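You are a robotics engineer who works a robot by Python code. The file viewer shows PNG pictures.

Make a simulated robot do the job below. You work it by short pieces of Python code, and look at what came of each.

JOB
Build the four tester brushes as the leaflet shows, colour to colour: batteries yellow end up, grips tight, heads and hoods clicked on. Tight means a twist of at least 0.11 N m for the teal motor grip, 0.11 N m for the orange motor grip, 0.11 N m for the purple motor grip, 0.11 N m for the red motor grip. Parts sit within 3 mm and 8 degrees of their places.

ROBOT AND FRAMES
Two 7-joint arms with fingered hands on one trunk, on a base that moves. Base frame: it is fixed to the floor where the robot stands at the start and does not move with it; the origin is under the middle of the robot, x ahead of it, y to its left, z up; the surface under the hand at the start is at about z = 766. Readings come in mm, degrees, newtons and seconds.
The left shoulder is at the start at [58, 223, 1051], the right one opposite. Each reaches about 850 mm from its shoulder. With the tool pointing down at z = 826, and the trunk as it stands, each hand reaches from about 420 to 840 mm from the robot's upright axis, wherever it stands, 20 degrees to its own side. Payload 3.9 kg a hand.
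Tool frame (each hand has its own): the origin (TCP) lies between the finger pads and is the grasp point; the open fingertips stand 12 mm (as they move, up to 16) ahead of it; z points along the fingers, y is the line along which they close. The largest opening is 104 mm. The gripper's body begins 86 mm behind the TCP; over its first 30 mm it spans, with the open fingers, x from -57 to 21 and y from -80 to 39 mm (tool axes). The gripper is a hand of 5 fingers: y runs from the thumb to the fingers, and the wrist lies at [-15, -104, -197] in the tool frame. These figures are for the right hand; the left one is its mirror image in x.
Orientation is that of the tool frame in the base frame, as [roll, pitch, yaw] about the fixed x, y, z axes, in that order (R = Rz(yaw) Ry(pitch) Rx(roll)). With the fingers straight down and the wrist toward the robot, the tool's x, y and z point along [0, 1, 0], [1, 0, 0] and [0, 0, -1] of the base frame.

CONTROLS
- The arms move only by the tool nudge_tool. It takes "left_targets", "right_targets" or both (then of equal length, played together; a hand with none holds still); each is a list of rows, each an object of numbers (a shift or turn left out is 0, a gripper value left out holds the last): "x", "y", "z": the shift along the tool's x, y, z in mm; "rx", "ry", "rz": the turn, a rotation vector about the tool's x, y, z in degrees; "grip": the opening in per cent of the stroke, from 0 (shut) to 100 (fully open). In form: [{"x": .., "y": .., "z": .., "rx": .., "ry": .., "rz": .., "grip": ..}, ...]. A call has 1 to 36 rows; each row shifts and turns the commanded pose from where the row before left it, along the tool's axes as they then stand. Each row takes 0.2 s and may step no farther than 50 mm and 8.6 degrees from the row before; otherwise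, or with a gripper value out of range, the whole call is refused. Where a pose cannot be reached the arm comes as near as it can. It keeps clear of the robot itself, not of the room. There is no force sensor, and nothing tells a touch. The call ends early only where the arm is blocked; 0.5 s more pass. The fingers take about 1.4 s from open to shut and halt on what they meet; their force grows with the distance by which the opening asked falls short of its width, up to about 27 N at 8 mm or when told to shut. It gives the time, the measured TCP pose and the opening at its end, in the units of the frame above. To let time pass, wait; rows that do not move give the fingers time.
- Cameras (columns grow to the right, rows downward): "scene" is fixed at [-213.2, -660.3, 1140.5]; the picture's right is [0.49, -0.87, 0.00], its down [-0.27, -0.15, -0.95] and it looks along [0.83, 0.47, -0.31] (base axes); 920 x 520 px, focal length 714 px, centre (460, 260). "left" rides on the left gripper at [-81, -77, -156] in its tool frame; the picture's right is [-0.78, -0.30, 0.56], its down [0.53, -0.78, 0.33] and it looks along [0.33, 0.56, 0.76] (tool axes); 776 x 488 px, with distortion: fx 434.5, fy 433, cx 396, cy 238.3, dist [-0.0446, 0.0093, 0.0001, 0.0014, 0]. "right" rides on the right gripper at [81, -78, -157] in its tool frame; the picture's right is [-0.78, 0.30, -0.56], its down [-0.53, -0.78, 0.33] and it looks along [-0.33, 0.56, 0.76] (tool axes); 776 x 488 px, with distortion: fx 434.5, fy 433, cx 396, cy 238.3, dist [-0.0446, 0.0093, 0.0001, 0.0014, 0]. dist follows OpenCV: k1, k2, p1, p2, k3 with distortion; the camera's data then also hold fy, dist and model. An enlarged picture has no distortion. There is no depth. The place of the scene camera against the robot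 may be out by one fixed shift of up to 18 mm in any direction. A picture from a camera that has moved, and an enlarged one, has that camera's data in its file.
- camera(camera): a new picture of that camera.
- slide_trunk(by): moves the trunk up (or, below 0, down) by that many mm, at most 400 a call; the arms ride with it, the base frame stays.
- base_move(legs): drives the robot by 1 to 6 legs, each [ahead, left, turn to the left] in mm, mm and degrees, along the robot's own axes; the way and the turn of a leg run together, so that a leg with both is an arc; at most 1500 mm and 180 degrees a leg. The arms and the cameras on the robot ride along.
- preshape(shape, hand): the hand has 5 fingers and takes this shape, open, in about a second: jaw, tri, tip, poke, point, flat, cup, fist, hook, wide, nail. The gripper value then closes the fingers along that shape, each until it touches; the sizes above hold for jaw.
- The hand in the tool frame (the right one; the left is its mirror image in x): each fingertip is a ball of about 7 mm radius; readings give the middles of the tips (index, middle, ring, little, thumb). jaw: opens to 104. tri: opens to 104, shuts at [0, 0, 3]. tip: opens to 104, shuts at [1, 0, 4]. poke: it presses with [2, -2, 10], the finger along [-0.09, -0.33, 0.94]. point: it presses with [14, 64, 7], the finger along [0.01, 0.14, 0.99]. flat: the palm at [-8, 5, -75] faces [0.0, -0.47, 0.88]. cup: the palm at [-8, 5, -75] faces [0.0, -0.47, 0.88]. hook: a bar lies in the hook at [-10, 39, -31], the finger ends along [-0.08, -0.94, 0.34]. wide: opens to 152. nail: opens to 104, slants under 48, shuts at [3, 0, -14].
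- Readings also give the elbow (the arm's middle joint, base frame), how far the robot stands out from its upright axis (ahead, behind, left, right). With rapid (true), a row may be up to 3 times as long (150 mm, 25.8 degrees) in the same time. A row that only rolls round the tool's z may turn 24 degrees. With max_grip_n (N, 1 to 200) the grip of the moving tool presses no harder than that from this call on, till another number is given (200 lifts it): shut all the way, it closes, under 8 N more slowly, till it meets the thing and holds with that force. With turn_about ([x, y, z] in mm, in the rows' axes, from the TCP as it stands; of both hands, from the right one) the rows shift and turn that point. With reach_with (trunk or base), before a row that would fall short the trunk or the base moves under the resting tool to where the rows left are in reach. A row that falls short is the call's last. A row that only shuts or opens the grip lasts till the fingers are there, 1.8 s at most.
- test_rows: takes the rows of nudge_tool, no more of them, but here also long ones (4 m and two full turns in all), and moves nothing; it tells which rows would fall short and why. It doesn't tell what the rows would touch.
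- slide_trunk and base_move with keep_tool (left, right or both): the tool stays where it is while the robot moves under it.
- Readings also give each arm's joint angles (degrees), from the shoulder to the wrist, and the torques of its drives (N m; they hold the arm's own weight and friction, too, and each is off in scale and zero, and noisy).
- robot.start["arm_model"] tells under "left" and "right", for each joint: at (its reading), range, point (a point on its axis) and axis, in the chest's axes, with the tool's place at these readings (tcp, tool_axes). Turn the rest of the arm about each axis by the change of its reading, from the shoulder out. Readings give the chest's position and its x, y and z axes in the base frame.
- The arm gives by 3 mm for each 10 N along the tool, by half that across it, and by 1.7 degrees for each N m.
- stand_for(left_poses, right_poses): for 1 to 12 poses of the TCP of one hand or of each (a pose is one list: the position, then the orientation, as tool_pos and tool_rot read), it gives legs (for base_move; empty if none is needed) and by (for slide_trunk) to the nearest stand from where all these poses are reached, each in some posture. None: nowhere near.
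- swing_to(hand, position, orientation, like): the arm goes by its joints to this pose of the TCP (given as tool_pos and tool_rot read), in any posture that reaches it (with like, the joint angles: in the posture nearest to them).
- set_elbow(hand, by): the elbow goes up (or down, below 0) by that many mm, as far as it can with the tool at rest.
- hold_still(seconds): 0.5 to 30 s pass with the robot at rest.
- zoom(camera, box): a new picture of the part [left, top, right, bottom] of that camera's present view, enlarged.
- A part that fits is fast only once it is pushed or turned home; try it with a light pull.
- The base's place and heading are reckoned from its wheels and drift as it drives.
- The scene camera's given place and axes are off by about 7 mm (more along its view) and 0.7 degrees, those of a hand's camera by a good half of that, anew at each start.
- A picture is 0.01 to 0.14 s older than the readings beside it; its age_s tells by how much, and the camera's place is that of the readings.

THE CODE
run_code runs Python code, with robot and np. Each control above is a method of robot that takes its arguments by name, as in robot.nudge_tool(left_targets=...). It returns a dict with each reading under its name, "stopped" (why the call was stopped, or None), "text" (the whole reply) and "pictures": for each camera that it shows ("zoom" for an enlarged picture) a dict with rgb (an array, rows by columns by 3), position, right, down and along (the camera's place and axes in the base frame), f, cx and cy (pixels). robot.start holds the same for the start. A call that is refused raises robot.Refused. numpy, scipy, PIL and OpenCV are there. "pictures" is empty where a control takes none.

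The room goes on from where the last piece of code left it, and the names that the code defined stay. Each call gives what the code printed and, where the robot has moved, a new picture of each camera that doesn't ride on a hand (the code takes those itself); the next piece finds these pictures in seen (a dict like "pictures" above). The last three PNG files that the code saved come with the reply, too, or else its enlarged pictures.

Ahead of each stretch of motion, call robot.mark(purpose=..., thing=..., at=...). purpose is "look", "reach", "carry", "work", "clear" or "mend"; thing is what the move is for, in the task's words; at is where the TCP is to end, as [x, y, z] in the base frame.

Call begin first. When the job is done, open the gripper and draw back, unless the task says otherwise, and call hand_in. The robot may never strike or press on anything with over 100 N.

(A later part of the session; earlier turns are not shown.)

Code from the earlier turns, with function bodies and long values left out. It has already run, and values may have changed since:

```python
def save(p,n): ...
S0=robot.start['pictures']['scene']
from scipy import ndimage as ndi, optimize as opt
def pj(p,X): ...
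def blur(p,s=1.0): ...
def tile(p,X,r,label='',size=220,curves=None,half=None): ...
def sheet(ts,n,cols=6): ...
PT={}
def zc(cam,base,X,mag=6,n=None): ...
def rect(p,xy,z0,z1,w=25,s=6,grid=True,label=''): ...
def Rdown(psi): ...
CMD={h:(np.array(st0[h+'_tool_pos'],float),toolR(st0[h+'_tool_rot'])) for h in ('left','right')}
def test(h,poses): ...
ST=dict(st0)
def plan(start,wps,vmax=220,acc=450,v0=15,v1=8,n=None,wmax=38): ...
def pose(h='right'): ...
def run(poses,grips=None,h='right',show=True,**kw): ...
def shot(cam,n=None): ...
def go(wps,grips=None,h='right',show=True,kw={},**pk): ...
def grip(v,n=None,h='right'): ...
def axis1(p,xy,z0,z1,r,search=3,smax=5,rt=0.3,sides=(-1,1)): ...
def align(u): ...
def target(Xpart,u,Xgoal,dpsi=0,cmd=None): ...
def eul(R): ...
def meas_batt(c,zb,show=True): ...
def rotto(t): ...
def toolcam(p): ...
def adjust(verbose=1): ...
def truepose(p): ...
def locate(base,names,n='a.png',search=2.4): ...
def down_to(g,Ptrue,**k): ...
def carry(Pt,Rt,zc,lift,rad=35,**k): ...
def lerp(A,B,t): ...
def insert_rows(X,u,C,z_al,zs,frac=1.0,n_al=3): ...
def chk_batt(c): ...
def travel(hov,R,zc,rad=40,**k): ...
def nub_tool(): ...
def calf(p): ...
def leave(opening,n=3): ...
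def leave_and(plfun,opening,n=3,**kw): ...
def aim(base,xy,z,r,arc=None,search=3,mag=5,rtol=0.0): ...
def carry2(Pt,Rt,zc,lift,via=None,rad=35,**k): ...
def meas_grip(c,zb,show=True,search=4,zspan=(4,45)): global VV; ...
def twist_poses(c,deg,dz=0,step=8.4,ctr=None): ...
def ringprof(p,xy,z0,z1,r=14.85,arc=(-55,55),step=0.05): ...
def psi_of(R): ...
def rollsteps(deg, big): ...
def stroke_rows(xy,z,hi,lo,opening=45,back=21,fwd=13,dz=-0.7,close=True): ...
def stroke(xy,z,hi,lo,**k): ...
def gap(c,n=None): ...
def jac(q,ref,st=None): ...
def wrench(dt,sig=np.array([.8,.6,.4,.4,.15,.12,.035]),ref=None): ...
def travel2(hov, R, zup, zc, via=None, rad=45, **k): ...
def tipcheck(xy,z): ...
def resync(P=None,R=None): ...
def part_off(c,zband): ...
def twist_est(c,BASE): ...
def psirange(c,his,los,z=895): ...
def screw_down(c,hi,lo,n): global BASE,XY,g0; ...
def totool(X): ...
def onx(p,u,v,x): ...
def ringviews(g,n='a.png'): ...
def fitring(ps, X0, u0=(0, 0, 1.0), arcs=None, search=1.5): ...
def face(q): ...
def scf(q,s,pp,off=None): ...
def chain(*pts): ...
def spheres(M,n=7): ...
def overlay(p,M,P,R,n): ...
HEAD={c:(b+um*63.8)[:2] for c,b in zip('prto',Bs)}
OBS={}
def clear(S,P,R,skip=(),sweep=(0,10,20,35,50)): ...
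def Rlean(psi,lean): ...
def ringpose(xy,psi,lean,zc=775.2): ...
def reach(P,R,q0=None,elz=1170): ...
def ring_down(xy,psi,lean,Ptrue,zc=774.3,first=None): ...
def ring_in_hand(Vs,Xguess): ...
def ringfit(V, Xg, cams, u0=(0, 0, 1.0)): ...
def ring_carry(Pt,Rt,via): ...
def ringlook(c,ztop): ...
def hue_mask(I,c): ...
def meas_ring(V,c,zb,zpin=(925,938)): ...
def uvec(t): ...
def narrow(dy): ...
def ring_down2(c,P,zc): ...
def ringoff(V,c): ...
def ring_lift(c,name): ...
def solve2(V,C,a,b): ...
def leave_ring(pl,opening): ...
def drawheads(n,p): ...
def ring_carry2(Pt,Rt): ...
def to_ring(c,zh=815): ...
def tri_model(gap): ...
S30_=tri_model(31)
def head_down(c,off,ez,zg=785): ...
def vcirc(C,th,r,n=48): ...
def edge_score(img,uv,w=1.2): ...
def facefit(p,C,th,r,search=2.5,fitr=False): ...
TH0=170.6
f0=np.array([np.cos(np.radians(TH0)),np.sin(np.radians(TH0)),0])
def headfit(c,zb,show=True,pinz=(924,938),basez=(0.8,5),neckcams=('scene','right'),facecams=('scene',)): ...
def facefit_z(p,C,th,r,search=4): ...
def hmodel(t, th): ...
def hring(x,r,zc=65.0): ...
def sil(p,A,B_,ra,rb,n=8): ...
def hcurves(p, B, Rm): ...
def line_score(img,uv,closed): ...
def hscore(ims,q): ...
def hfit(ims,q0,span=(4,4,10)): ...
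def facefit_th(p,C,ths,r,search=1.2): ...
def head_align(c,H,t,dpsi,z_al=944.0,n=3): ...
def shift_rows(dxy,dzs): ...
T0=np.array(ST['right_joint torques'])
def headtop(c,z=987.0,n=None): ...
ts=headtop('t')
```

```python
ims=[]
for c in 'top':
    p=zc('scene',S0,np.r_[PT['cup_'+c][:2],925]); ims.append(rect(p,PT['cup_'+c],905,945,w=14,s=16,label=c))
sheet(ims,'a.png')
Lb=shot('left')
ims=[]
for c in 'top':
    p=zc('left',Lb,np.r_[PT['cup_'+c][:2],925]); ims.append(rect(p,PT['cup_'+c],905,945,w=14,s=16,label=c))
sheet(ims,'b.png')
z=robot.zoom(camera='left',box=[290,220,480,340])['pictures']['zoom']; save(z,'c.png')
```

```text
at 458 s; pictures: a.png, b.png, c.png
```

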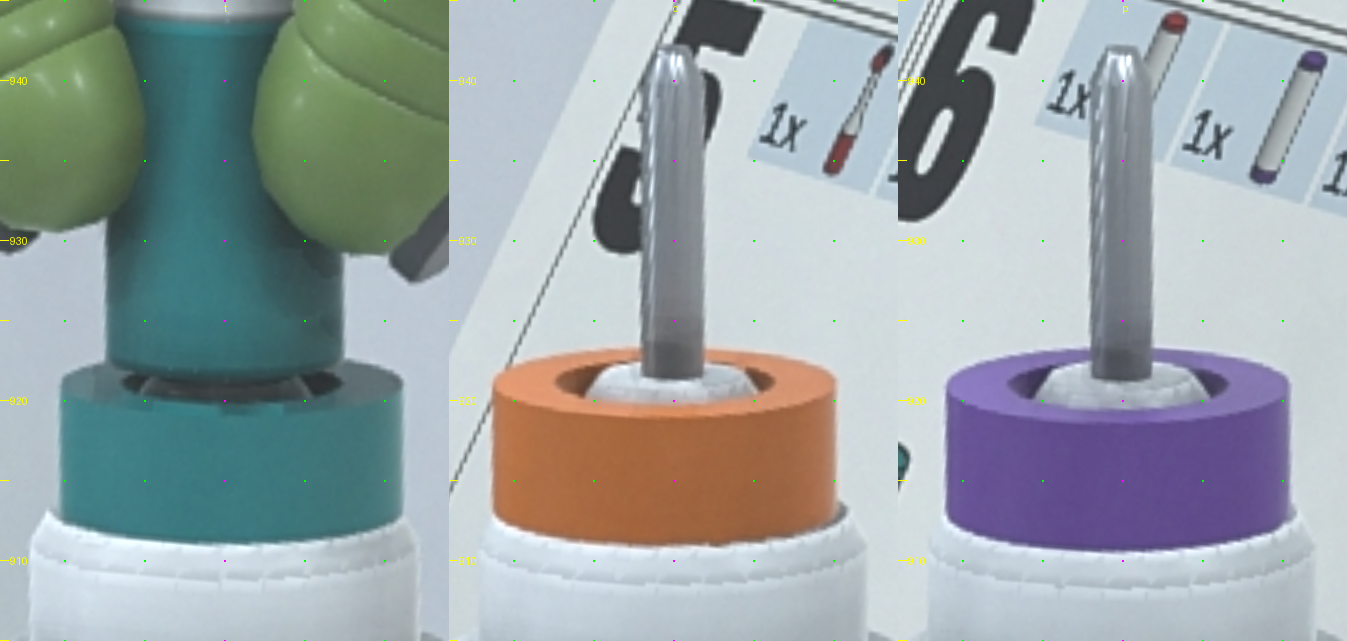

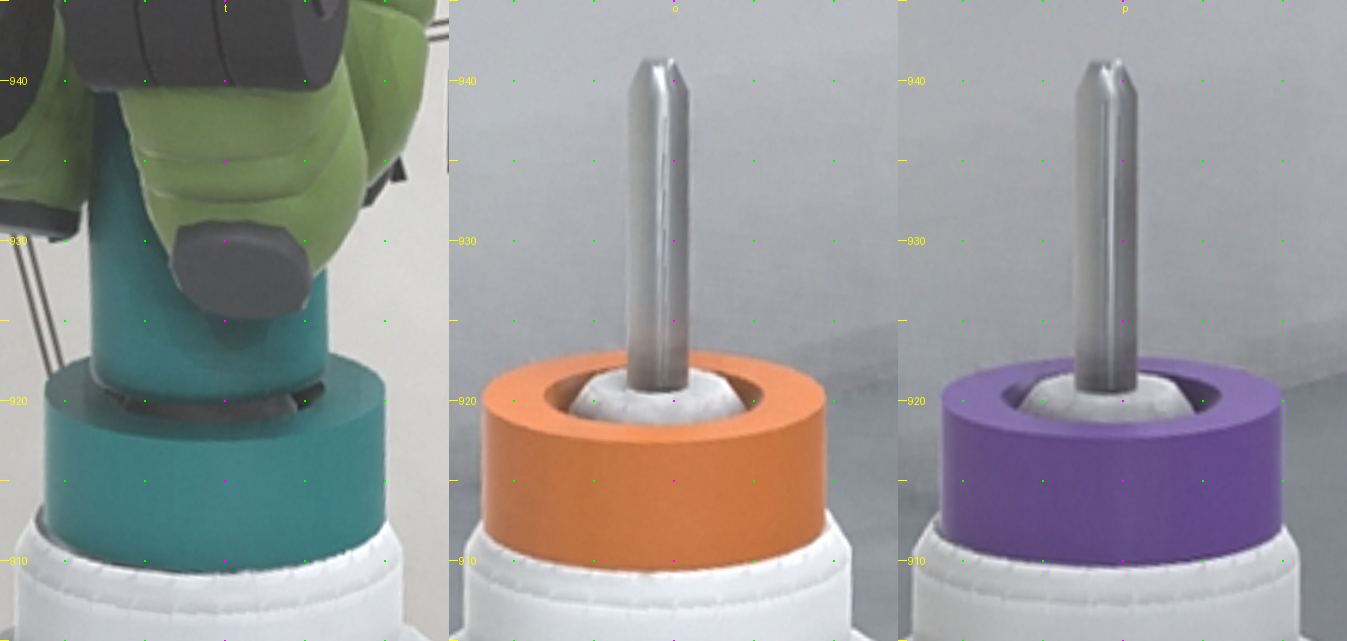

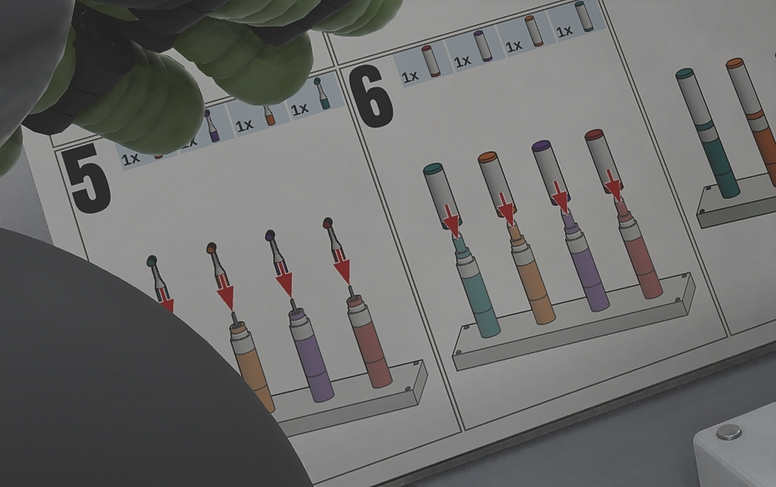

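```python
def facez(c,z):
    C=PT['cup_'+c][:2]; ps=zc('scene',S0,np.r_[C,z-25]); fn=axis1(ps,C,z-27,z-12,3.55,search=3,smax=0,rt=.3)
    best=None
    for th in (160,165,170,175,180):
        f=np.array([np.cos(np.radians(th)),np.sin(np.radians(th)),0])
        o=facefit(ps,np.r_[C,z]+fn['e']*fn['q'][0]+9.5*f,th,5.55,search=3 if best is None else 3)
        if best is None or o[2]>best[0][2]: best=(o,th)
    Cf=best[0][0]; lat=(Cf-np.r_[C,0])@fn['e']-fn['q'][0]
    th=min(np.arange(145,200,.1),key=lambda t:abs(9.5*(np.cos(np.radians(t))*fn['e'][0]+np.sin(np.radians(t))*fn['e'][1])-lat))
    return Cf[2],th,best[1],fn['q'][0],tile(ps,np.r_[C,z-5],10,size=300,curves=fn['edges']+[vcirc(Cf,best[1],5.55)])
ts=[]; z=987.8
o=facez('t',z); print('now',np.round(o[:4],2).tolist()); ts.append(o[4])
for i,dz in enumerate((3.5,1.5)):
    r=run(shift_rows([0,0],[dz*.6,dz] if dz>2 else [dz]),{0:0},max_grip_n=12,show=False)
    o=facez('t',z); z=o[0]; ts.append(o[4]); w=wrench(np.array(ST['right_joint torques'])-T0)[0]
    print('cmd',CMD['right'][0][2].round(1),'tcp',ST['right_tool_pos'],'face',np.round(o[:4],2).tolist(),'w',np.round(w,2).tolist(),ST['right_fingertips'][:2],ST['right_fingertips'][4])
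    if z>989.5 or w[2]>9: break
sheet(ts,'a.png')
```

```text
now [987.65, 163.0, 160.0, -0.0]
cmd 942.1 tcp [506.7, 178.3, 943.2] face [988.19, 181.7, 180.0, 0.05] w [0.17, 2.34, 4.58, -0.03, -0.03, -0.1] [[9.6, 8.8, 3.9], [-10.4, 6.6, 2.9]] [-0.9, -9.9, 3.5]
cmd 943.6 tcp [506.6, 178.3, 943.5] face [988.22, 182.5, 180.0, -0.0] w [-0.4, 1.99, 5.97, -0.02, -0.02, -0.16] [[9.6, 8.8, 3.9], [-10.4, 8.2, 3.0]] [-0.9, -9.9, 3.5]
at 460 s; pictures: scene, a.png
```

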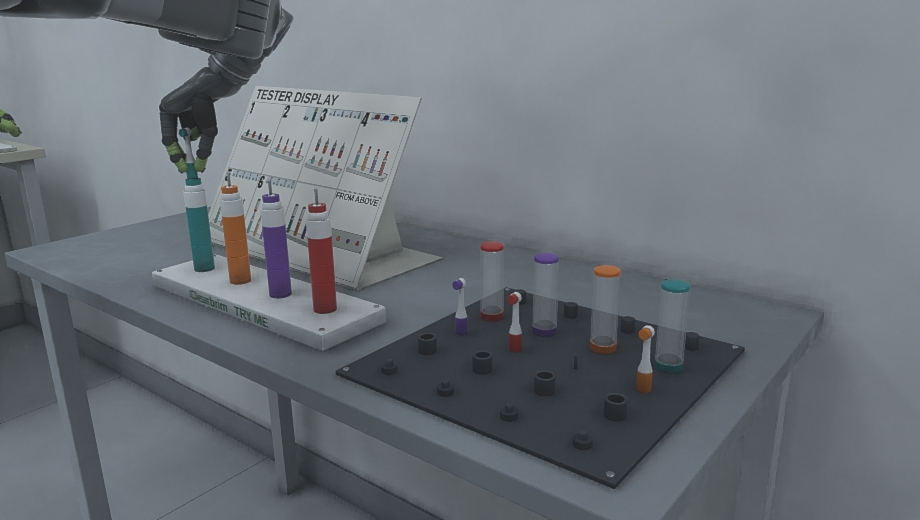

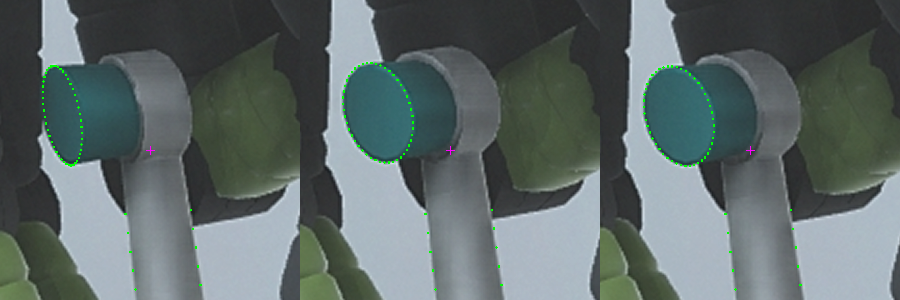

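```python
robot.mark(purpose='mend',thing='teal head',at=[506,179,964])
ts=[]
for i,dz in enumerate((1.5,1.5,2,3)):
    r=run(shift_rows([0,0],[dz]),show=False)
    o=facez('t',z+dz*.5); z=o[0]; ts.append(o[4]); w=wrench(np.array(ST['right_joint torques'])-T0)[0]
    print('cmd',CMD['right'][0][2].round(1),'tcp',ST['right_tool_pos'],'face',np.round(o[:4],2).tolist(),'w',np.round(w,2).tolist(),ST['right_fingertips'][:2],ST['right_fingertips'][4])
    if w[2]>11: break
sheet(ts,'a.png')
```

```text
cmd 945.1 tcp [506.0, 178.7, 944.9] face [989.83, 183.8, 180.0, -0.05] w [-0.26, 1.81, 7.66, -0.02, -0.02, -0.11] [[9.6, 8.8, 3.9], [-8.9, 7.6, 3.9]] [-0.9, -9.9, 3.5]
cmd 946.6 tcp [506.0, 178.8, 945.1] face [990.01, 184.3, 180.0, 0.17] w [0.26, 2.03, 6.77, -0.03, -0.03, -0.08] [[9.6, 8.8, 3.9], [-8.9, 7.6, 3.9]] [-0.9, -9.9, 3.5]
cmd 948.6 tcp [505.9, 179.4, 950.9] face [994.14, 166.4, 160.0, 0.85] w [0.54, 0.72, 2.06, -0.02, -0.01, -0.0] [[8.0, 8.7, 4.1], [-8.9, 7.6, 3.9]] [-1.1, -10.9, 3.0]
cmd 951.6 tcp [506.5, 179.3, 952.7] face [998.35, 182.7, 180.0, 0.52] w [0.47, 1.26, 2.24, -0.01, -0.02, -0.1] [[8.0, 8.7, 4.1], [-8.9, 7.6, 3.9]] [-1.1, -10.9, 3.0]
at 462 s; pictures: scene, a.png
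```

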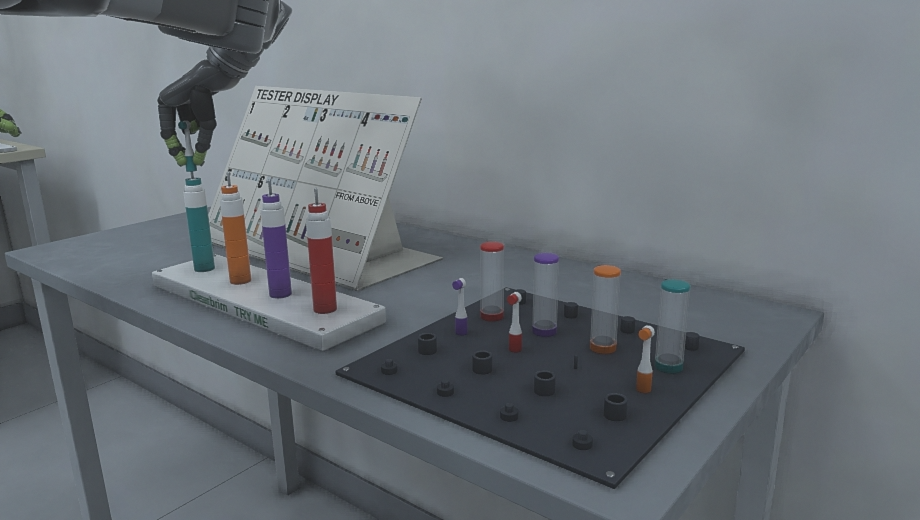

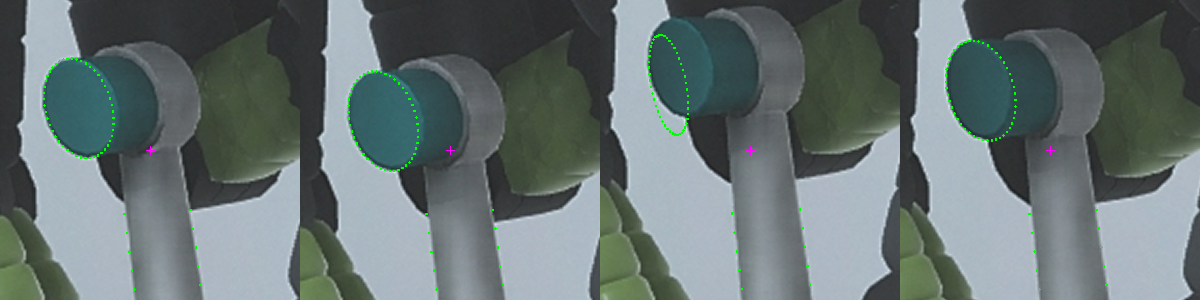

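```python
def turn_rows(c,dpsi,n=2,dz=0):
    C=PT['cup_'+c][:2]; A=CMD['right']; X=np.r_[A[0][:2]+(C-pose()[0][:2])*0,A[0][2]]
    B_=target(X,np.array([0,0,1.]),X+[0,0,dz],dpsi)
    return [lerp(A,B_,t_) for t_ in (1-np.cos(np.linspace(0,1,n+1)[1:]*np.pi))/2]
r=run(turn_rows('t',-12,3))
o=facez('t',998.3); print(np.round(o[:4],2).tolist())
H=headfit('t',933,pinz=(923,929)); sheet(H['ts'],'a.png')
```

```text
t 463.0 right [506.7 179.5 955.4] [178.3, -2.5, -172.9] err [0.9 0.1 3.8] [-0.45, 0.11, 0.07] open 4.2 stop None
[1000.71, 173.8, 165.0, 1.25]
scene pin [-0.05, 0.0, 1.95] body [-0.2, 0.0, 14.8] base [0.02, 0.0, 7.4] zb 935.4
left pin [-1.3, 0.0, 1.95] body [-1.35, 0.0, 14.9] base [-1.2, 0.0, 7.55] zb 934.1
offset base-pin [-0.01, -0.13] scene tilt 1.84 e [ 0.8 -0.6  0. ] facing 167.6 (want 170.6 ) face z 1000.8
at 463 s; pictures: scene, a.png
```

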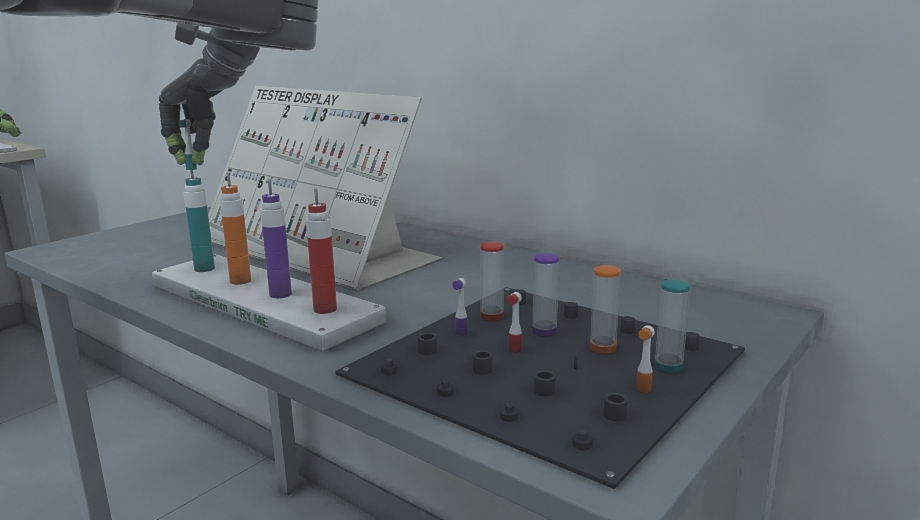

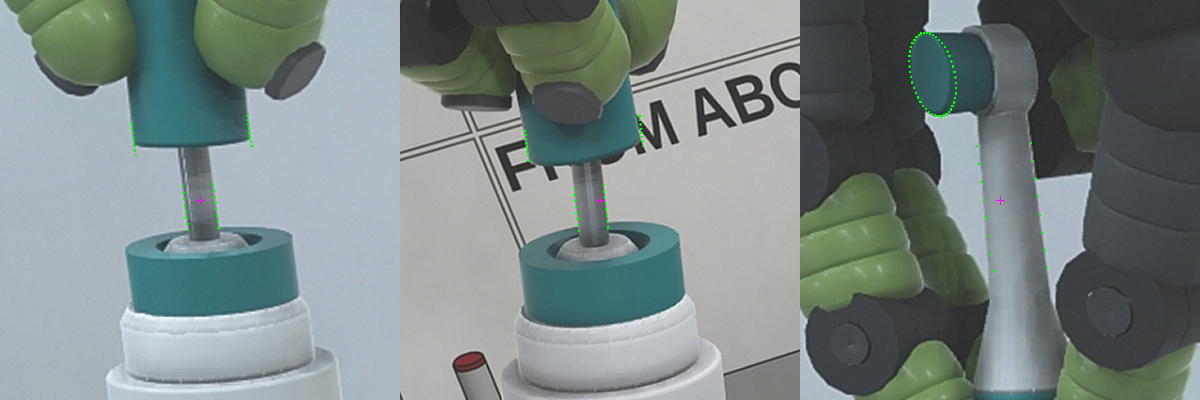

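```python
robot.mark(purpose='work',thing='teal head',at=[506,179,939])
T0=np.array(ST['right_joint torques'])
def hstep(c,dzs,z,**kw):
    r=run(shift_rows([0,0],dzs),show=False,**kw)
    o=facez(c,z); w=wrench(np.array(ST['right_joint torques'])-T0)[0]
    print('cmd',CMD['right'][0][2].round(1),'err',(pose()[0]-CMD['right'][0]).round(1).tolist(),'face',np.round(o[:4],2).tolist(),'w',np.round(w,2).tolist(),ST['right_fingertips'][:2],ST['right_fingertips'][4]); return o
o1=hstep('t',[-2,-6,-10,-12.5],991)
o2=hstep('t',[-3,-6,-8,-9],987.5)
sheet([o1[4],o2[4]],'a.png')
```

```text
cmd 939.1 err [0.1, -0.4, 7.5] face [992.79, 168.2, 165.0, 0.38] w [-0.23, 1.55, -6.28, -0.04, -0.02, -0.19] [[8.0, 8.7, 4.1], [-8.8, 8.3, 3.1]] [-1.1, -10.9, 3.0]
cmd 930.1 err [-1.5, -0.6, 8.4] face [986.96, 168.2, 165.0, 0.38] w [-0.54, 1.46, -10.59, -0.03, -0.02, -0.16] [[8.0, 8.7, 4.1], [-8.8, 8.3, 3.1]] [-1.1, -10.9, 3.0]
at 465 s; pictures: scene, a.png
```

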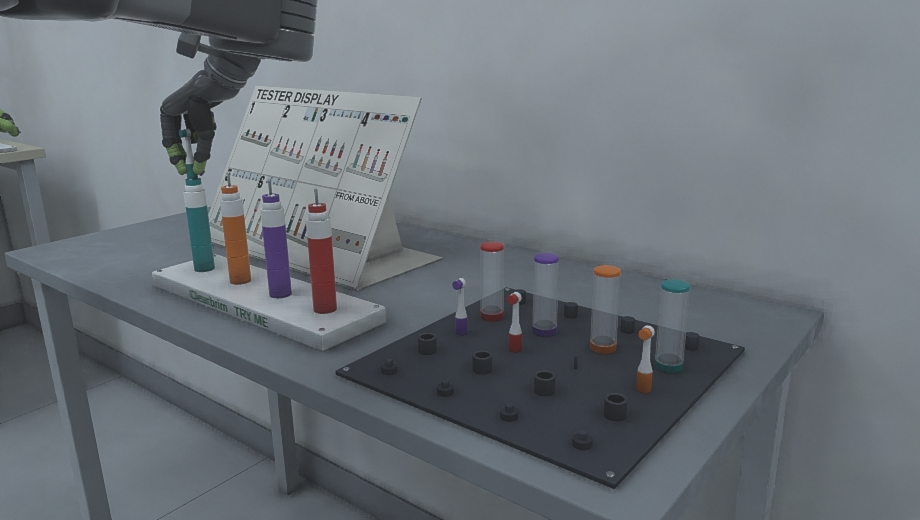

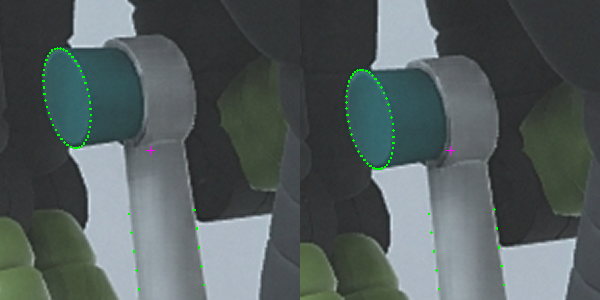

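```python
def hedges(p,D,th,dm):
    # D disc centre on the axis; dm=(xf,rf,xr,rr,rd,xb)
    xf,rf,xr,rr,rd,xb=dm; f=np.array([np.cos(np.radians(th)),np.sin(np.radians(th)),0]); e=np.array([-f[1],f[0],0]); zz=np.array([0,0,1.])
    v=p['position']-D; v/=np.linalg.norm(v); a0=np.arctan2(v[2],v@e); front=v@f>0
    def arc(x,r,a,b,n): t=a0+np.radians(np.linspace(a,b,n)); return D+x*f+r*(np.cos(t)[:,None]*e+np.sin(t)[:,None]*zz)
    cs=[arc(xf,rf,100,260,20),arc(xr,rr,-75,75,16),arc(xb,rd,-70,70,16)] if front else [arc(xf,rf,-75,75,20),arc(xr,rd,-70,70,16),arc(xb,rd,100,260,16)]
    for sg in(-1,1):
        t=a0+sg*np.pi/2; o=np.cos(t)*e+np.sin(t)*zz
        cs.append(np.array([D+x*f+rr*o for x in np.linspace(5.5,8.5,4)]))
    return cs
def hsc(p,img,D,th,dm): return np.concatenate([line_score(img,pj(p,c),False) for c in hedges(p,D,th,dm)]).mean()
def yawfit(p,D,dm,th0=TH0,span=16,fitdm=False,search=1.5):
    d=D-p['position']; d/=np.linalg.norm(d); e1=np.cross(d,[0,0,1.]); e1/=np.linalg.norm(e1); e2=np.cross(e1,d)
    im2,im1=blur(p,2.0),blur(p,1.0)
    F=lambda q,img: -hsc(p,img,D+q[0]*e1+q[1]*e2,q[2],dm)
    o=opt.differential_evolution(lambda q:F(q,im2),[(-search,search),(-search,search),(th0-span,th0+span+1e-6)],seed=2,popsize=12,maxiter=25,tol=1e-3,polish=False); q=o.x
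    o=opt.minimize(lambda q:F(q,im1),q,method='Nelder-Mead',options=dict(initial_simplex=q+np.r_[np.zeros((1,3)),np.diag([.1,.1,1.])],xatol=.01,fatol=1e-4)); q=o.x
    D2=D+q[0]*e1+q[1]*e2
    return q[2],D2,-o.fun,tile(p,D2,8,size=330,curves=hedges(p,D2,q[2],dm),label='%.1f'%q[2])
DM=np.array([9.5,5.55,3.0,5.6,6.5,-3.0]); ts=[]; PP=[]
for c in 'pro':
    p=zc('scene',S0,np.r_[HEAD[c],830]); D=np.r_[HEAD[c],830.75]; th,D2,s,t_=yawfit(p,D,DM); PP.append((p,blur(p,1.0),D2)); print(c,round(th,1),round(s,2)); ts.append(t_)
p=zc('scene',S0,np.r_[PT['cup_t'][:2],987]); th,D2,s,t_=yawfit(p,np.r_[PT['cup_t'][:2],987],DM); print('teal',round(th,1),s); ts.append(t_)
Rb=shot('right'); p=zc('right',Rb,np.r_[PT['cup_t'][:2],987]+3*f0,mag=5); th,D2,s,t_=yawfit(p,np.r_[PT['cup_t'][:2],987],DM,search=2.5); print('teal right',round(th,1),s); ts.append(t_)
sheet(ts,'a.png')
```

```text
p 183.1 5.72
r 174.5 5.83
o 172.8 5.93
teal 163.1 5.519144058227539
teal right 164.8 3.654120445251465
at 465 s; pictures: a.png
```

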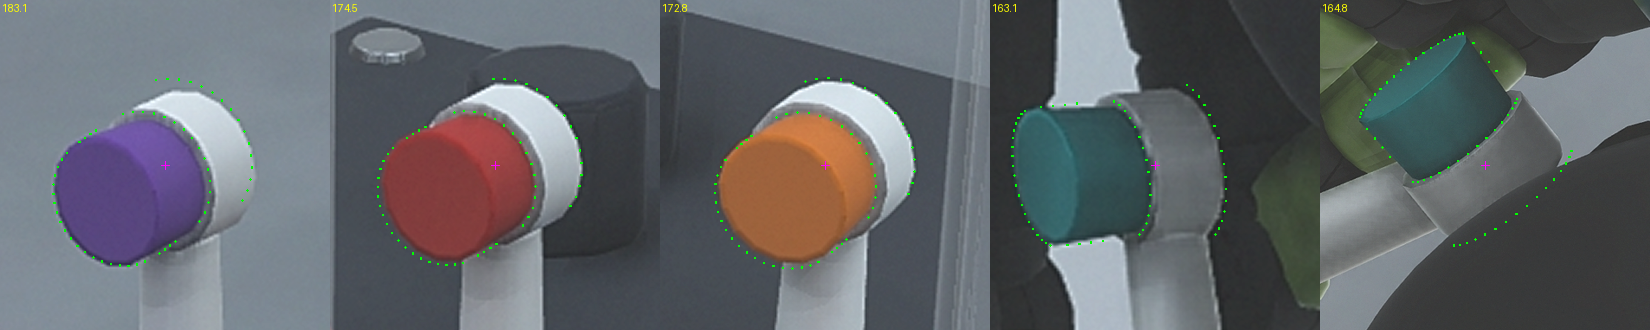

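```python
def basis(p,D):
    d=D-p['position']; d/=np.linalg.norm(d); e1=np.cross(d,[0,0,1.]); e1/=np.linalg.norm(e1); return e1,np.cross(e1,d)
IT=[]
for c in 'pro':
    p=zc('scene',S0,np.r_[HEAD[c],830]); Cf,q,s,e1=facefit(p,np.r_[HEAD[c],831]+9.5*f0,TH0,5.5); IT.append([p,Cf-9.5*f0,False])
ps=zc('scene',S0,np.r_[PT['cup_t'][:2],987]); f1=np.array([np.cos(np.radians(166)),np.sin(np.radians(166)),0])
Cf,q,s,e1=facefit(ps,np.r_[PT['cup_t'][:2],987]+9.5*f1,166,5.5); IT.append([ps,Cf-9.5*f1,True])
IT.append([p_r:=zc('right',Rb,np.r_[PT['cup_t'][:2],987]+3*f0,mag=5),D2,True])
dm=np.array([9.5,5.4,2.7,5.4,6.5,-2.3]); tht=166.
for sig in (2.0,1.3,1.0):
    imgs=[blur(it[0],sig*(1.8 if it[0] is p_r else 1)) for it in IT]
    for rep_ in range(3):
        for it,img in zip(IT,imgs):
            e1,e2=basis(it[0],it[1]); o=opt.minimize(lambda q:-hsc(it[0],img,it[1]+q[0]*e1+q[1]*e2,tht if it[2] else TH0,dm),[0,0],method='Nelder-Mead',options=dict(initial_simplex=[[0,0],[.15,0],[0,.15]],xatol=.01,fatol=1e-4)); it[1]=it[1]+o.x[0]*e1+o.x[1]*e2
        x0=np.r_[dm[1:],tht]
        o=opt.minimize(lambda x:-sum(hsc(it[0],img,it[1],x[5] if it[2] else TH0,np.r_[9.5,x[:5]]) for it,img in zip(IT,imgs)),x0,method='Nelder-Mead',options=dict(initial_simplex=x0+np.r_[np.zeros((1,6)),np.diag([.1,.2,.1,.15,.3,1.5])],xatol=.01,fatol=1e-4,maxfev=400)); dm=np.r_[9.5,o.x[:5]]; tht=o.x[5]
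    print(sig,dm.round(2).tolist(),round(tht,1),-o.fun)
DM=dm; ts=[]
for it in IT:
    th,D3,s,t_=yawfit(it[0],it[1],DM,search=1); ts.append(t_); print(round(th,1),round(s,2))
sheet(ts,'a.png')
```

```text
2.0 [9.5, 5.42, 2.61, 5.6, 5.95, -2.75] 163.0 25.081331253051758
1.3 [9.5, 5.5, 2.54, 5.64, 5.87, -2.78] 161.7 28.808229446411133
1.0 [9.5, 5.52, 2.53, 5.63, 5.85, -2.79] 161.6 30.71542739868164
174.1 6.76
171.3 7.34
171.1 7.65
161.2 5.91
161.7 3.51
at 465 s; pictures: a.png
```

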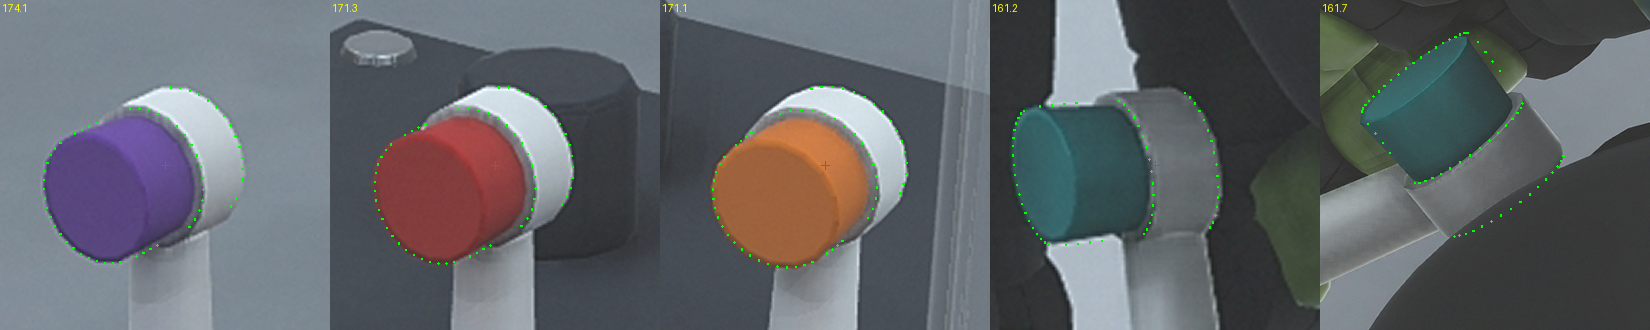

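```python
def yaw_s(c,z=986.95,rng=(154,188)):
    C=PT['cup_'+c][:2]; ps=zc('scene',S0,np.r_[C,z]); out=[]; Cf=None
    Cf=max([facefit(ps,np.r_[C,z]+9.5*np.array([np.cos(np.radians(t)),np.sin(np.radians(t)),0]),t,5.5,search=2.5) for t in (162,171,180)],key=lambda o:o[2])[0]
    o=facefit_th(ps,Cf,np.arange(*rng,1.5),5.5,.6); s=np.array([x[0] for x in o]); w=np.exp((s-s.max())/0.12); th=float(w@np.array([x[1] for x in o])/w.sum()); b=o[int(s.argmax())]
    return th,b[2][2],tile(ps,np.r_[C,z],9,size=400,curves=[vcirc(b[2],b[1],5.5)],label='%.1f'%th)
a=yaw_s('t'); print(a[:2])
r=run(turn_rows('t',6.5,3,dz=4))
b=yaw_s('t'); print(b[:2]); o=facez('t',987); print(np.round(o[:4],2).tolist())
sheet([a[2],b[2]],'a.png')
```

```text
(166.38577350282722, np.float64(987.059101000296))
t 466.2 right [505.3 179.2 940.4] [177.7, -2.3, -166.8] err [-0.5 -0.2  6.3] [0.17, 0.01, -0.35] open 4.8 stop None
(167.17493120561122, np.float64(986.8805708655078))
[986.76, 166.7, 165.0, 0.12]
at 466 s; pictures: scene, a.png
```

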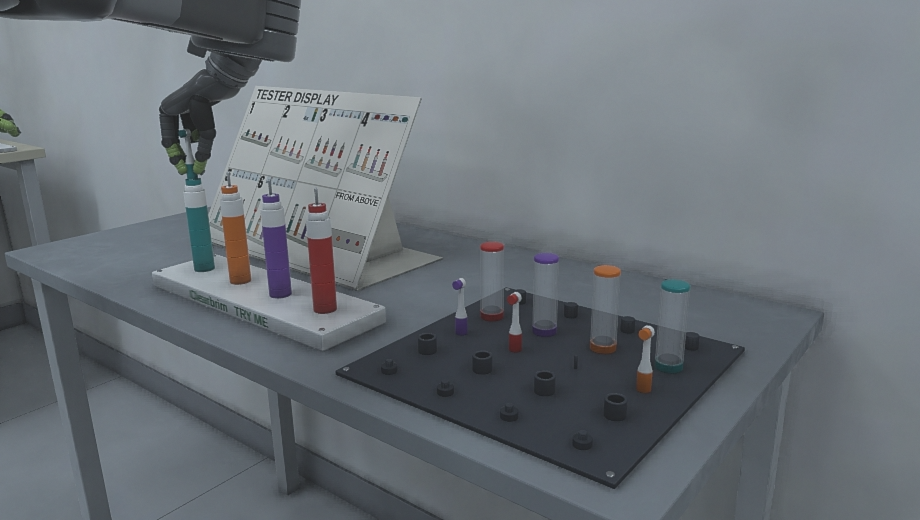

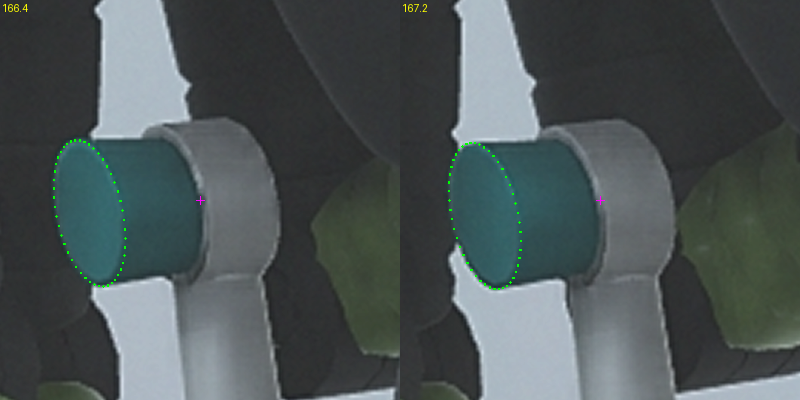

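```python
o=hstep('t',[3,5.8],987); b=yaw_s('t'); print(b[:2]); sheet([b[2]],'a.png')
```

```text
cmd 939.9 err [-0.1, -1.8, 1.1] face [986.67, 167.5, 165.0, 0.2] w [0.21, -0.09, 2.15, -0.0, -0.01, -0.09] [[8.0, 8.7, 4.1], [-9.2, 8.3, 3.8]] [-0.6, -11.1, 3.7]
(168.13100060246234, np.float64(986.8508157025792))
at 467 s; pictures: scene, a.png
```

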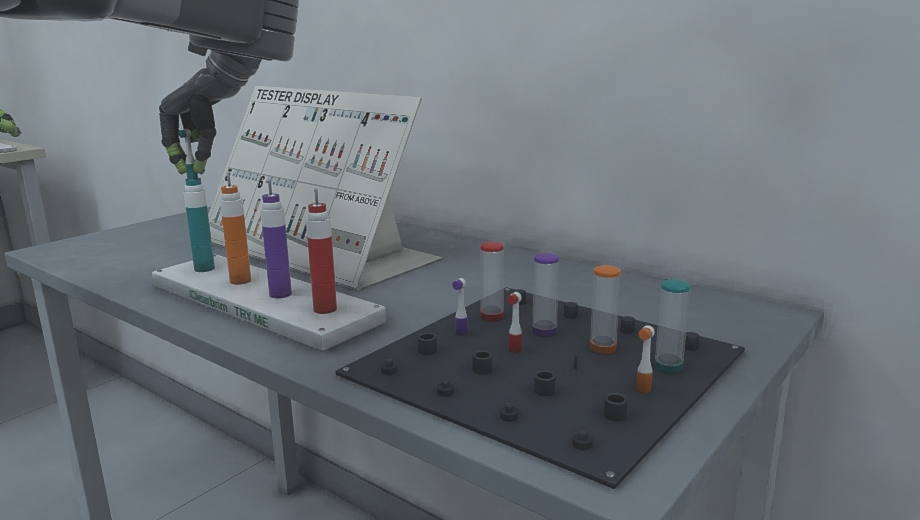

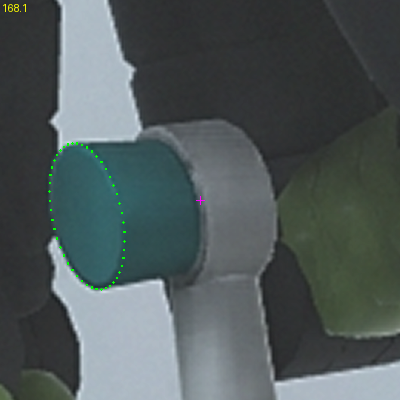

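```python
OBS['brush_t']=OBS['brush_t'][:2]+[(PT['cup_t'][:2],7.6,945),(PT['cup_t'][:2],4.5,994),(PT['cup_t'][:2]+2*f0[:2],8.5,994,979)]
S36=tri_model(36); P0,R0c=CMD['right']; print(clear(S36,P0+[0,0,2],R0c,sweep=(0,10,20,30,40,50,60,70)))
for psi in (-60,-55,-50,-45):
    R=Rdown(psi); P=np.r_[HEAD['o'],785]
    print(psi,clear(S30_,P,R,skip=('head_o',)),clear(S30_,P,R,skip=tuple(k for k in OBS if k!='head_o')))
R=Rdown(-55); hov=np.r_[HEAD['o']+[1.5,1],885]
pl=travel2(hov,R,1008,925,via=(482,-140,1000))
print(len(pl)); 
for p_,R_ in pl: print(p_.round(0),round(np.degrees(np.arctan2(R_[1,1],R_[0,1])),0),end='; ')
```

```text
(8.2, 'brush_t')
-60 (16.3, 'hood_t') (5.5, 'head_o')
-55 (12.9, 'hood_t') (5.3, 'head_o')
-50 (9.6, 'hood_t') (5.2, 'head_o')
-45 (6.6, 'hood_t') (5.1, 'head_o')
26
[506. 179. 951.] 103.0; [506. 179. 979.] 103.0; [ 505.  174. 1014.] 99.0; [ 503.  144. 1020.] 92.0; [ 501.  113. 1017.] 85.0; [ 498.   81. 1015.] 77.0; [ 496.   49. 1013.] 70.0; [ 494.   17. 1011.] 63.0; [ 491.  -14. 1009.] 55.0; [ 489.  -46. 1006.] 48.0; [ 487.  -78. 1003.] 41.0; [ 485. -110. 1000.] 33.0; [ 483. -141.  996.] 26.0; [ 482. -173.  991.] 19.0; [ 480. -204.  985.] 11.0; [ 479. -235.  980.] 4.0; [ 478. -267.  973.] -3.0; [ 478. -298.  966.] -11.0; [ 477. -329.  960.] -18.0; [ 476. -360.  953.] -25.0; [ 475. -392.  946.] -33.0; [ 474. -423.  940.] -40.0; [ 473. -454.  933.] -47.0; [ 472. -481.  919.] -54.0; [ 472. -491.  895.] -55.0; [ 472. -492.  885.] -55.0;
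at 467 s; pictures: scene
```

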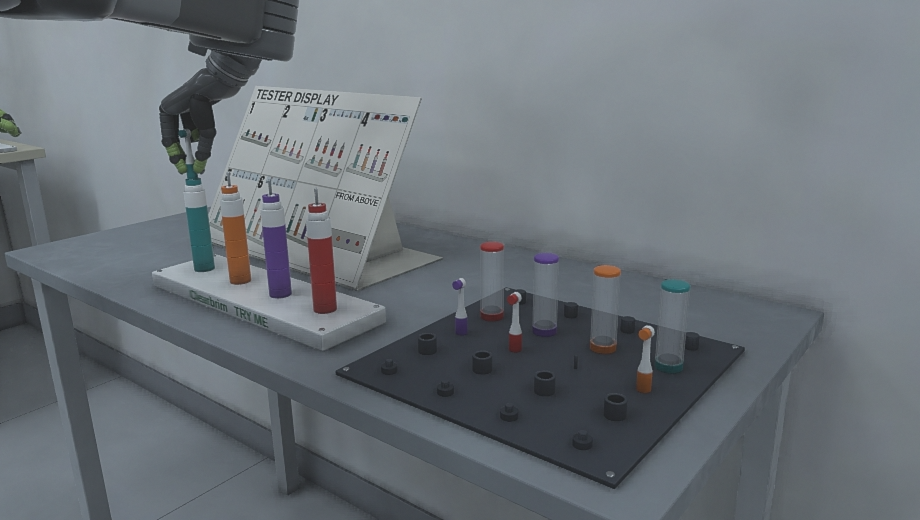

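```python
R=Rdown(-52); hov=np.r_[HEAD['o']+[1.0,1.0],857]
robot.mark(purpose='clear',thing='teal head',at=[505,179,1015])
pl=travel2(hov,R,1012,930,via=(482,-140,1000))
r=leave_and(pl[:3],36,n=3)
robot.mark(purpose='reach',thing='orange head',at=[float(HEAD['o'][0]),float(HEAD['o'][1]),785]) if False else None
```

```text
t 470.7 right [ 507.4  173.1 1016.2] [178.2, -2.3, -170.6] err [ 1.9 -1.9 -0.5] [-0.22, -0.12, -0.17] open 35.9 stop None
at 471 s; pictures: scene
```

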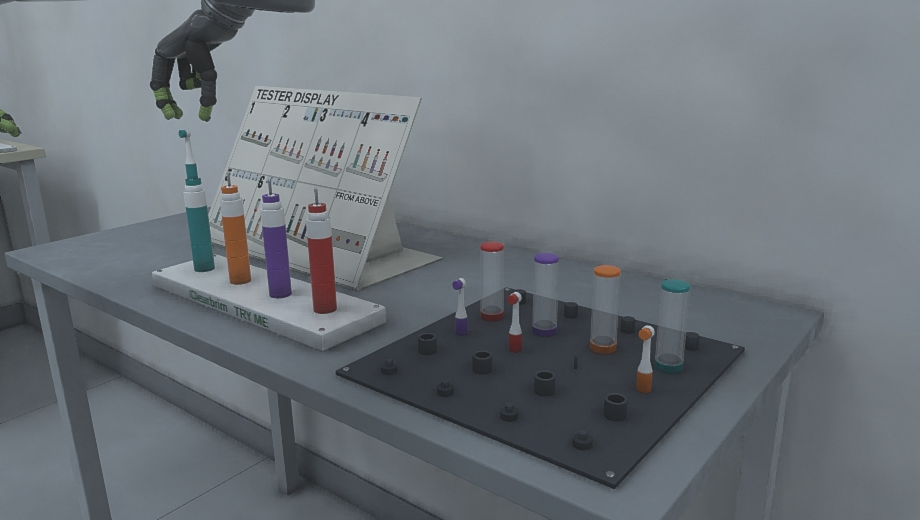

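```python
def headcheck(c,n=None):
    C=PT['cup_'+c][:2]; Lb=shot('left'); A=[];b=[];ts=[];el=[]
    for k,base in (('scene',S0),('left',Lb)):
        p=zc(k,base,np.r_[C,975]); fn=axis1(p,C,960,975,3.55,search=3,smax=0,rt=.3)
        X0=np.r_[C,986.5]+fn['e']*fn['q'][0]
        Cf=max([facefit(p,X0+9.5*np.array([np.cos(np.radians(t)),np.sin(np.radians(t)),0]),t,5.5,search=2.5) for t in (162,171,180)],key=lambda o:o[2])[0]
        o=facefit_th(p,Cf,np.arange(154,188,1.5),5.5,.6); s=np.array([x[0] for x in o]); w=np.exp((s-s.max())/0.12); th=float(w@np.array([x[1] for x in o])/w.sum()); bb=o[int(s.argmax())]
        lat=(bb[2]-X0)@fn['e']; A.append(fn['e'][:2]); b.append(lat)
        th1=min(np.arange(145,200,.1),key=lambda t:abs(9.5*(np.cos(np.radians(t))*fn['e'][0]+np.sin(np.radians(t))*fn['e'][1])-lat))
        print(k,'ellipse',round(th,1),'lateral',round(th1,1),'z',round(bb[2][2],2),'neck',round(fn['q'][0],2))
        ts.append(tile(p,np.r_[C,978],13,size=400,curves=[vcirc(bb[2],bb[1],5.5)]+fn['edges'],label=k))
    v=np.linalg.solve(A,b); print(c,'facing',round(np.degrees(np.arctan2(v[1],v[0]))%360,1),'len',round(np.linalg.norm(v),2))
    p=zc('scene',S0,np.r_[C,925]); ts.append(tile(p,np.r_[C,925],13,size=400,curves=[]))
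    if n: sheet(ts,n)
    return ts
ts=headcheck('t','a.png')
```

```text
scene ellipse 166.7 lateral 169.8 z 986.76 neck -0.15
left ellipse 170.6 lateral 167.5 z 985.69 neck -1.4
t facing 168.1 len 9.34
at 471 s; pictures: a.png
```

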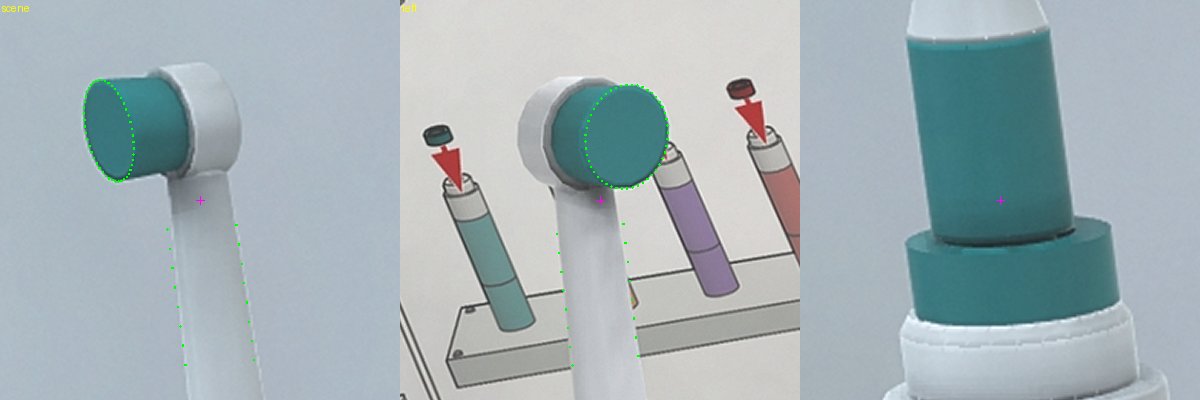

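```python
robot.mark(purpose='reach',thing='orange head',at=[float(HEAD['o'][0]),float(HEAD['o'][1]),785])
pl=plan(CMD['right'],[(np.array([482,-140,1000.]),None,120),(np.r_[hov[:2],925],R,50),(hov,None)],v0=30)
print(len(pl),test('right',pl)['text'][:40])
r=run(pl)
print(ST['right_joint angles'])
Rb=shot('right','b.png')
off,t_,Pc=aim(Rb,HEAD['o'],787,7.5,arc=(-100,100),search=4,mag=5); sheet([t_],'a.png')
```

```text
24 every row is in reach
right fingertips a
t 476.5 right [ 470.5 -493.6  857.9] [-179.9, 0.3, 38.0] err [-1.2 -1.8  0.9] [-0.11, 0.3, -0.0] open 35.9 stop None
[90.8, 71.4, -113.3, 97.7, 45.4, -64.9, 96.7]
circle [ 470.6 -492.4  787. ] 7.5 6.3 tcp [ 470.8 -491.7  857.7] offset [-0.16, -0.74]
at 476 s; pictures: scene, b.png, a.png
```

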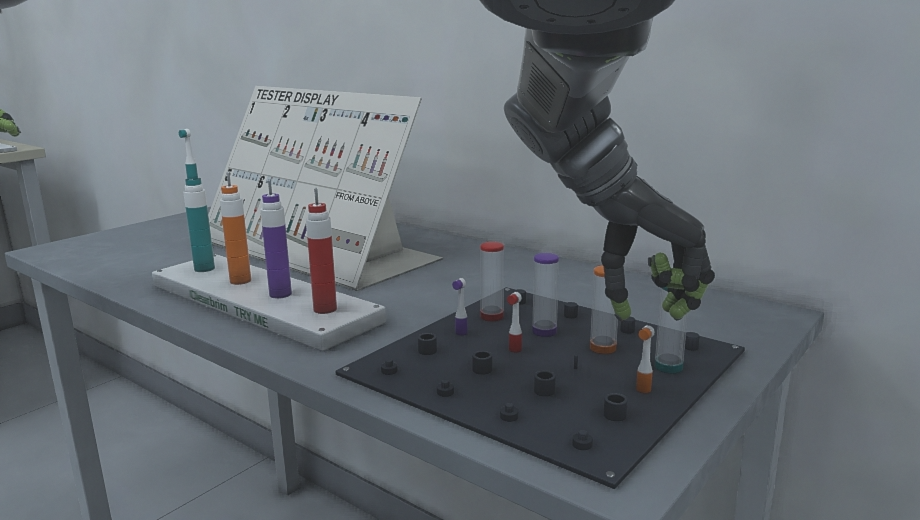

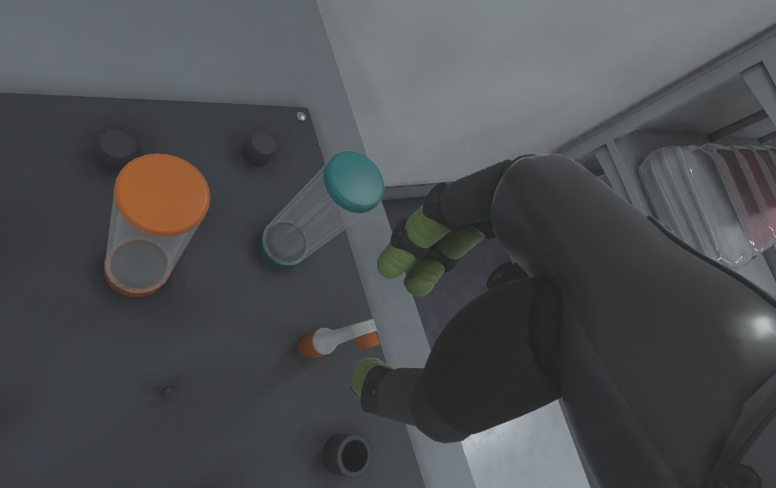

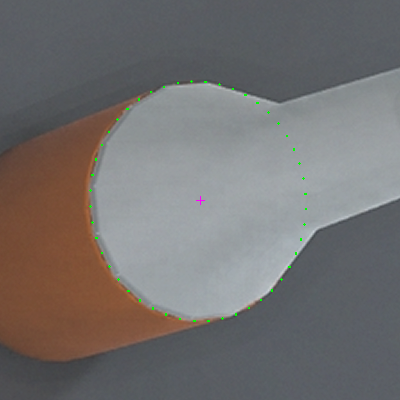

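```python
def head_down(c,off,ez,zg=785,tl=(0,1.2)):
    P0,R0=CMD['right']; g=np.r_[P0[:2]+off-R0[:2,:2]@np.array(tl),zg-ez]
    return go([(np.r_[g[:2],g[2]+(P0[2]-g[2])*0.75],None,10),(g,None)],{0:32},vmax=100,acc=250)
def head_look(c):
    Rb=shot('right'); off,t_,Pc=aim(Rb,HEAD[c],787,7.5,arc=(-70,70),search=3.5,mag=4); tl=CMD['right'][1][:2,:2].T@off
    print('in tool',tl.round(2),ST['right_fingertips'])
    p=zc('scene',S0,np.r_[HEAD[c],803]); sheet([t_.resize((500,500)),tile(p,np.r_[HEAD[c],803],28,size=500,curves=[vcirc(np.r_[HEAD[c]+[0.3,-0.3],830.7]+9.5*f0,TH0,5.55)])],'a.png'); return tl,Pc
r=head_down('o',off,1.2)
tl,Pc=head_look('o')
```

```text
t 477.9 right [ 470.6 -492.8  786. ] [-179.9, 0.3, 38.0] err [-0.2 -1.2  2.2] [-0.11, 0.3, -0.0] open 35.0 stop None
circle [ 471.1 -492.5  787. ] 7.5 6.1 tcp [ 471.1 -492.3  784. ] offset [0.03, -0.15]
in tool [-0.1  0.1] [[8.1, 23.7, 4.4], [-9.5, 23.8, 4.0], [-25.2, -6.4, -55.5], [-37.3, -8.9, -62.3], [0.6, -25.1, 2.8]]
at 478 s; pictures: scene, a.png
```

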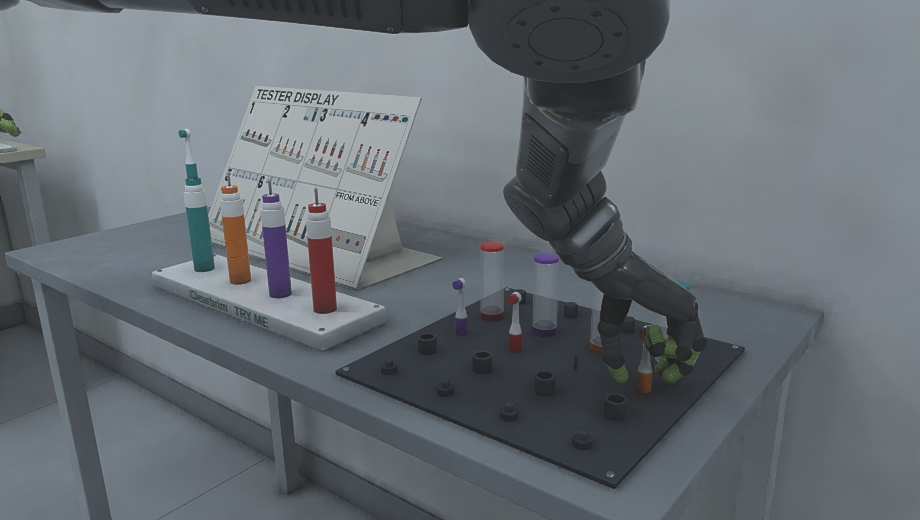

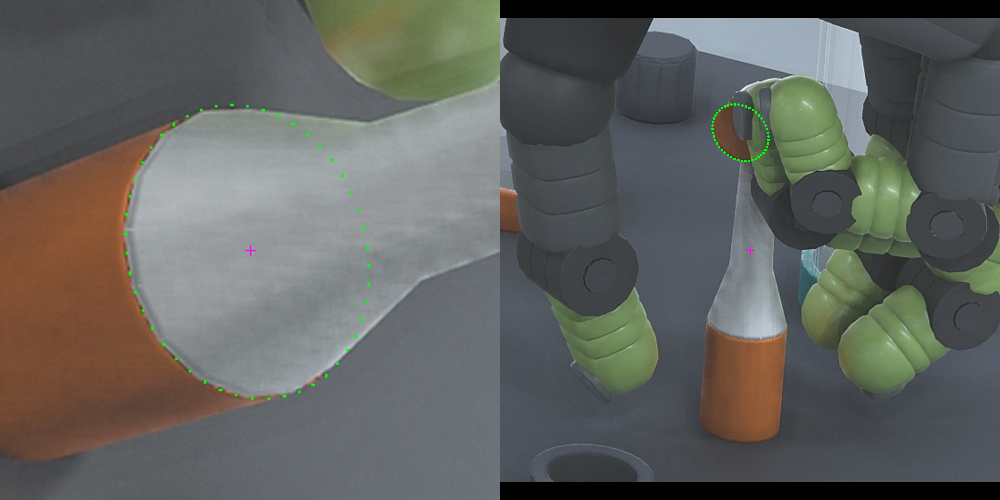

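```python
r=grip(0,12)
tl,Pc=head_look('o')
```

```text
t 479.9 right [ 470.2 -492.6  786. ] [-179.9, 0.3, 38.0] err [-0.6 -1.   2.2] [-0.11, 0.3, -0.0] open 10.9 stop None
[[7.4, 10.2, 4.0], [-9.5, 8.9, 2.6], [-25.1, -6.6, -59.8], [-36.8, -8.0, -65.8], [0.6, -10.8, 2.4]]
circle [ 471. -494.  787.] 7.5 5.4 tcp [ 470.6 -492.1  784.1] offset [0.41, -1.96]
in tool [-0.9  1.8] [[7.4, 10.2, 4.0], [-9.5, 8.9, 2.6], [-25.1, -6.6, -59.8], [-36.8, -8.0, -65.8], [0.6, -10.8, 2.4]]
at 480 s; pictures: scene, a.png
```

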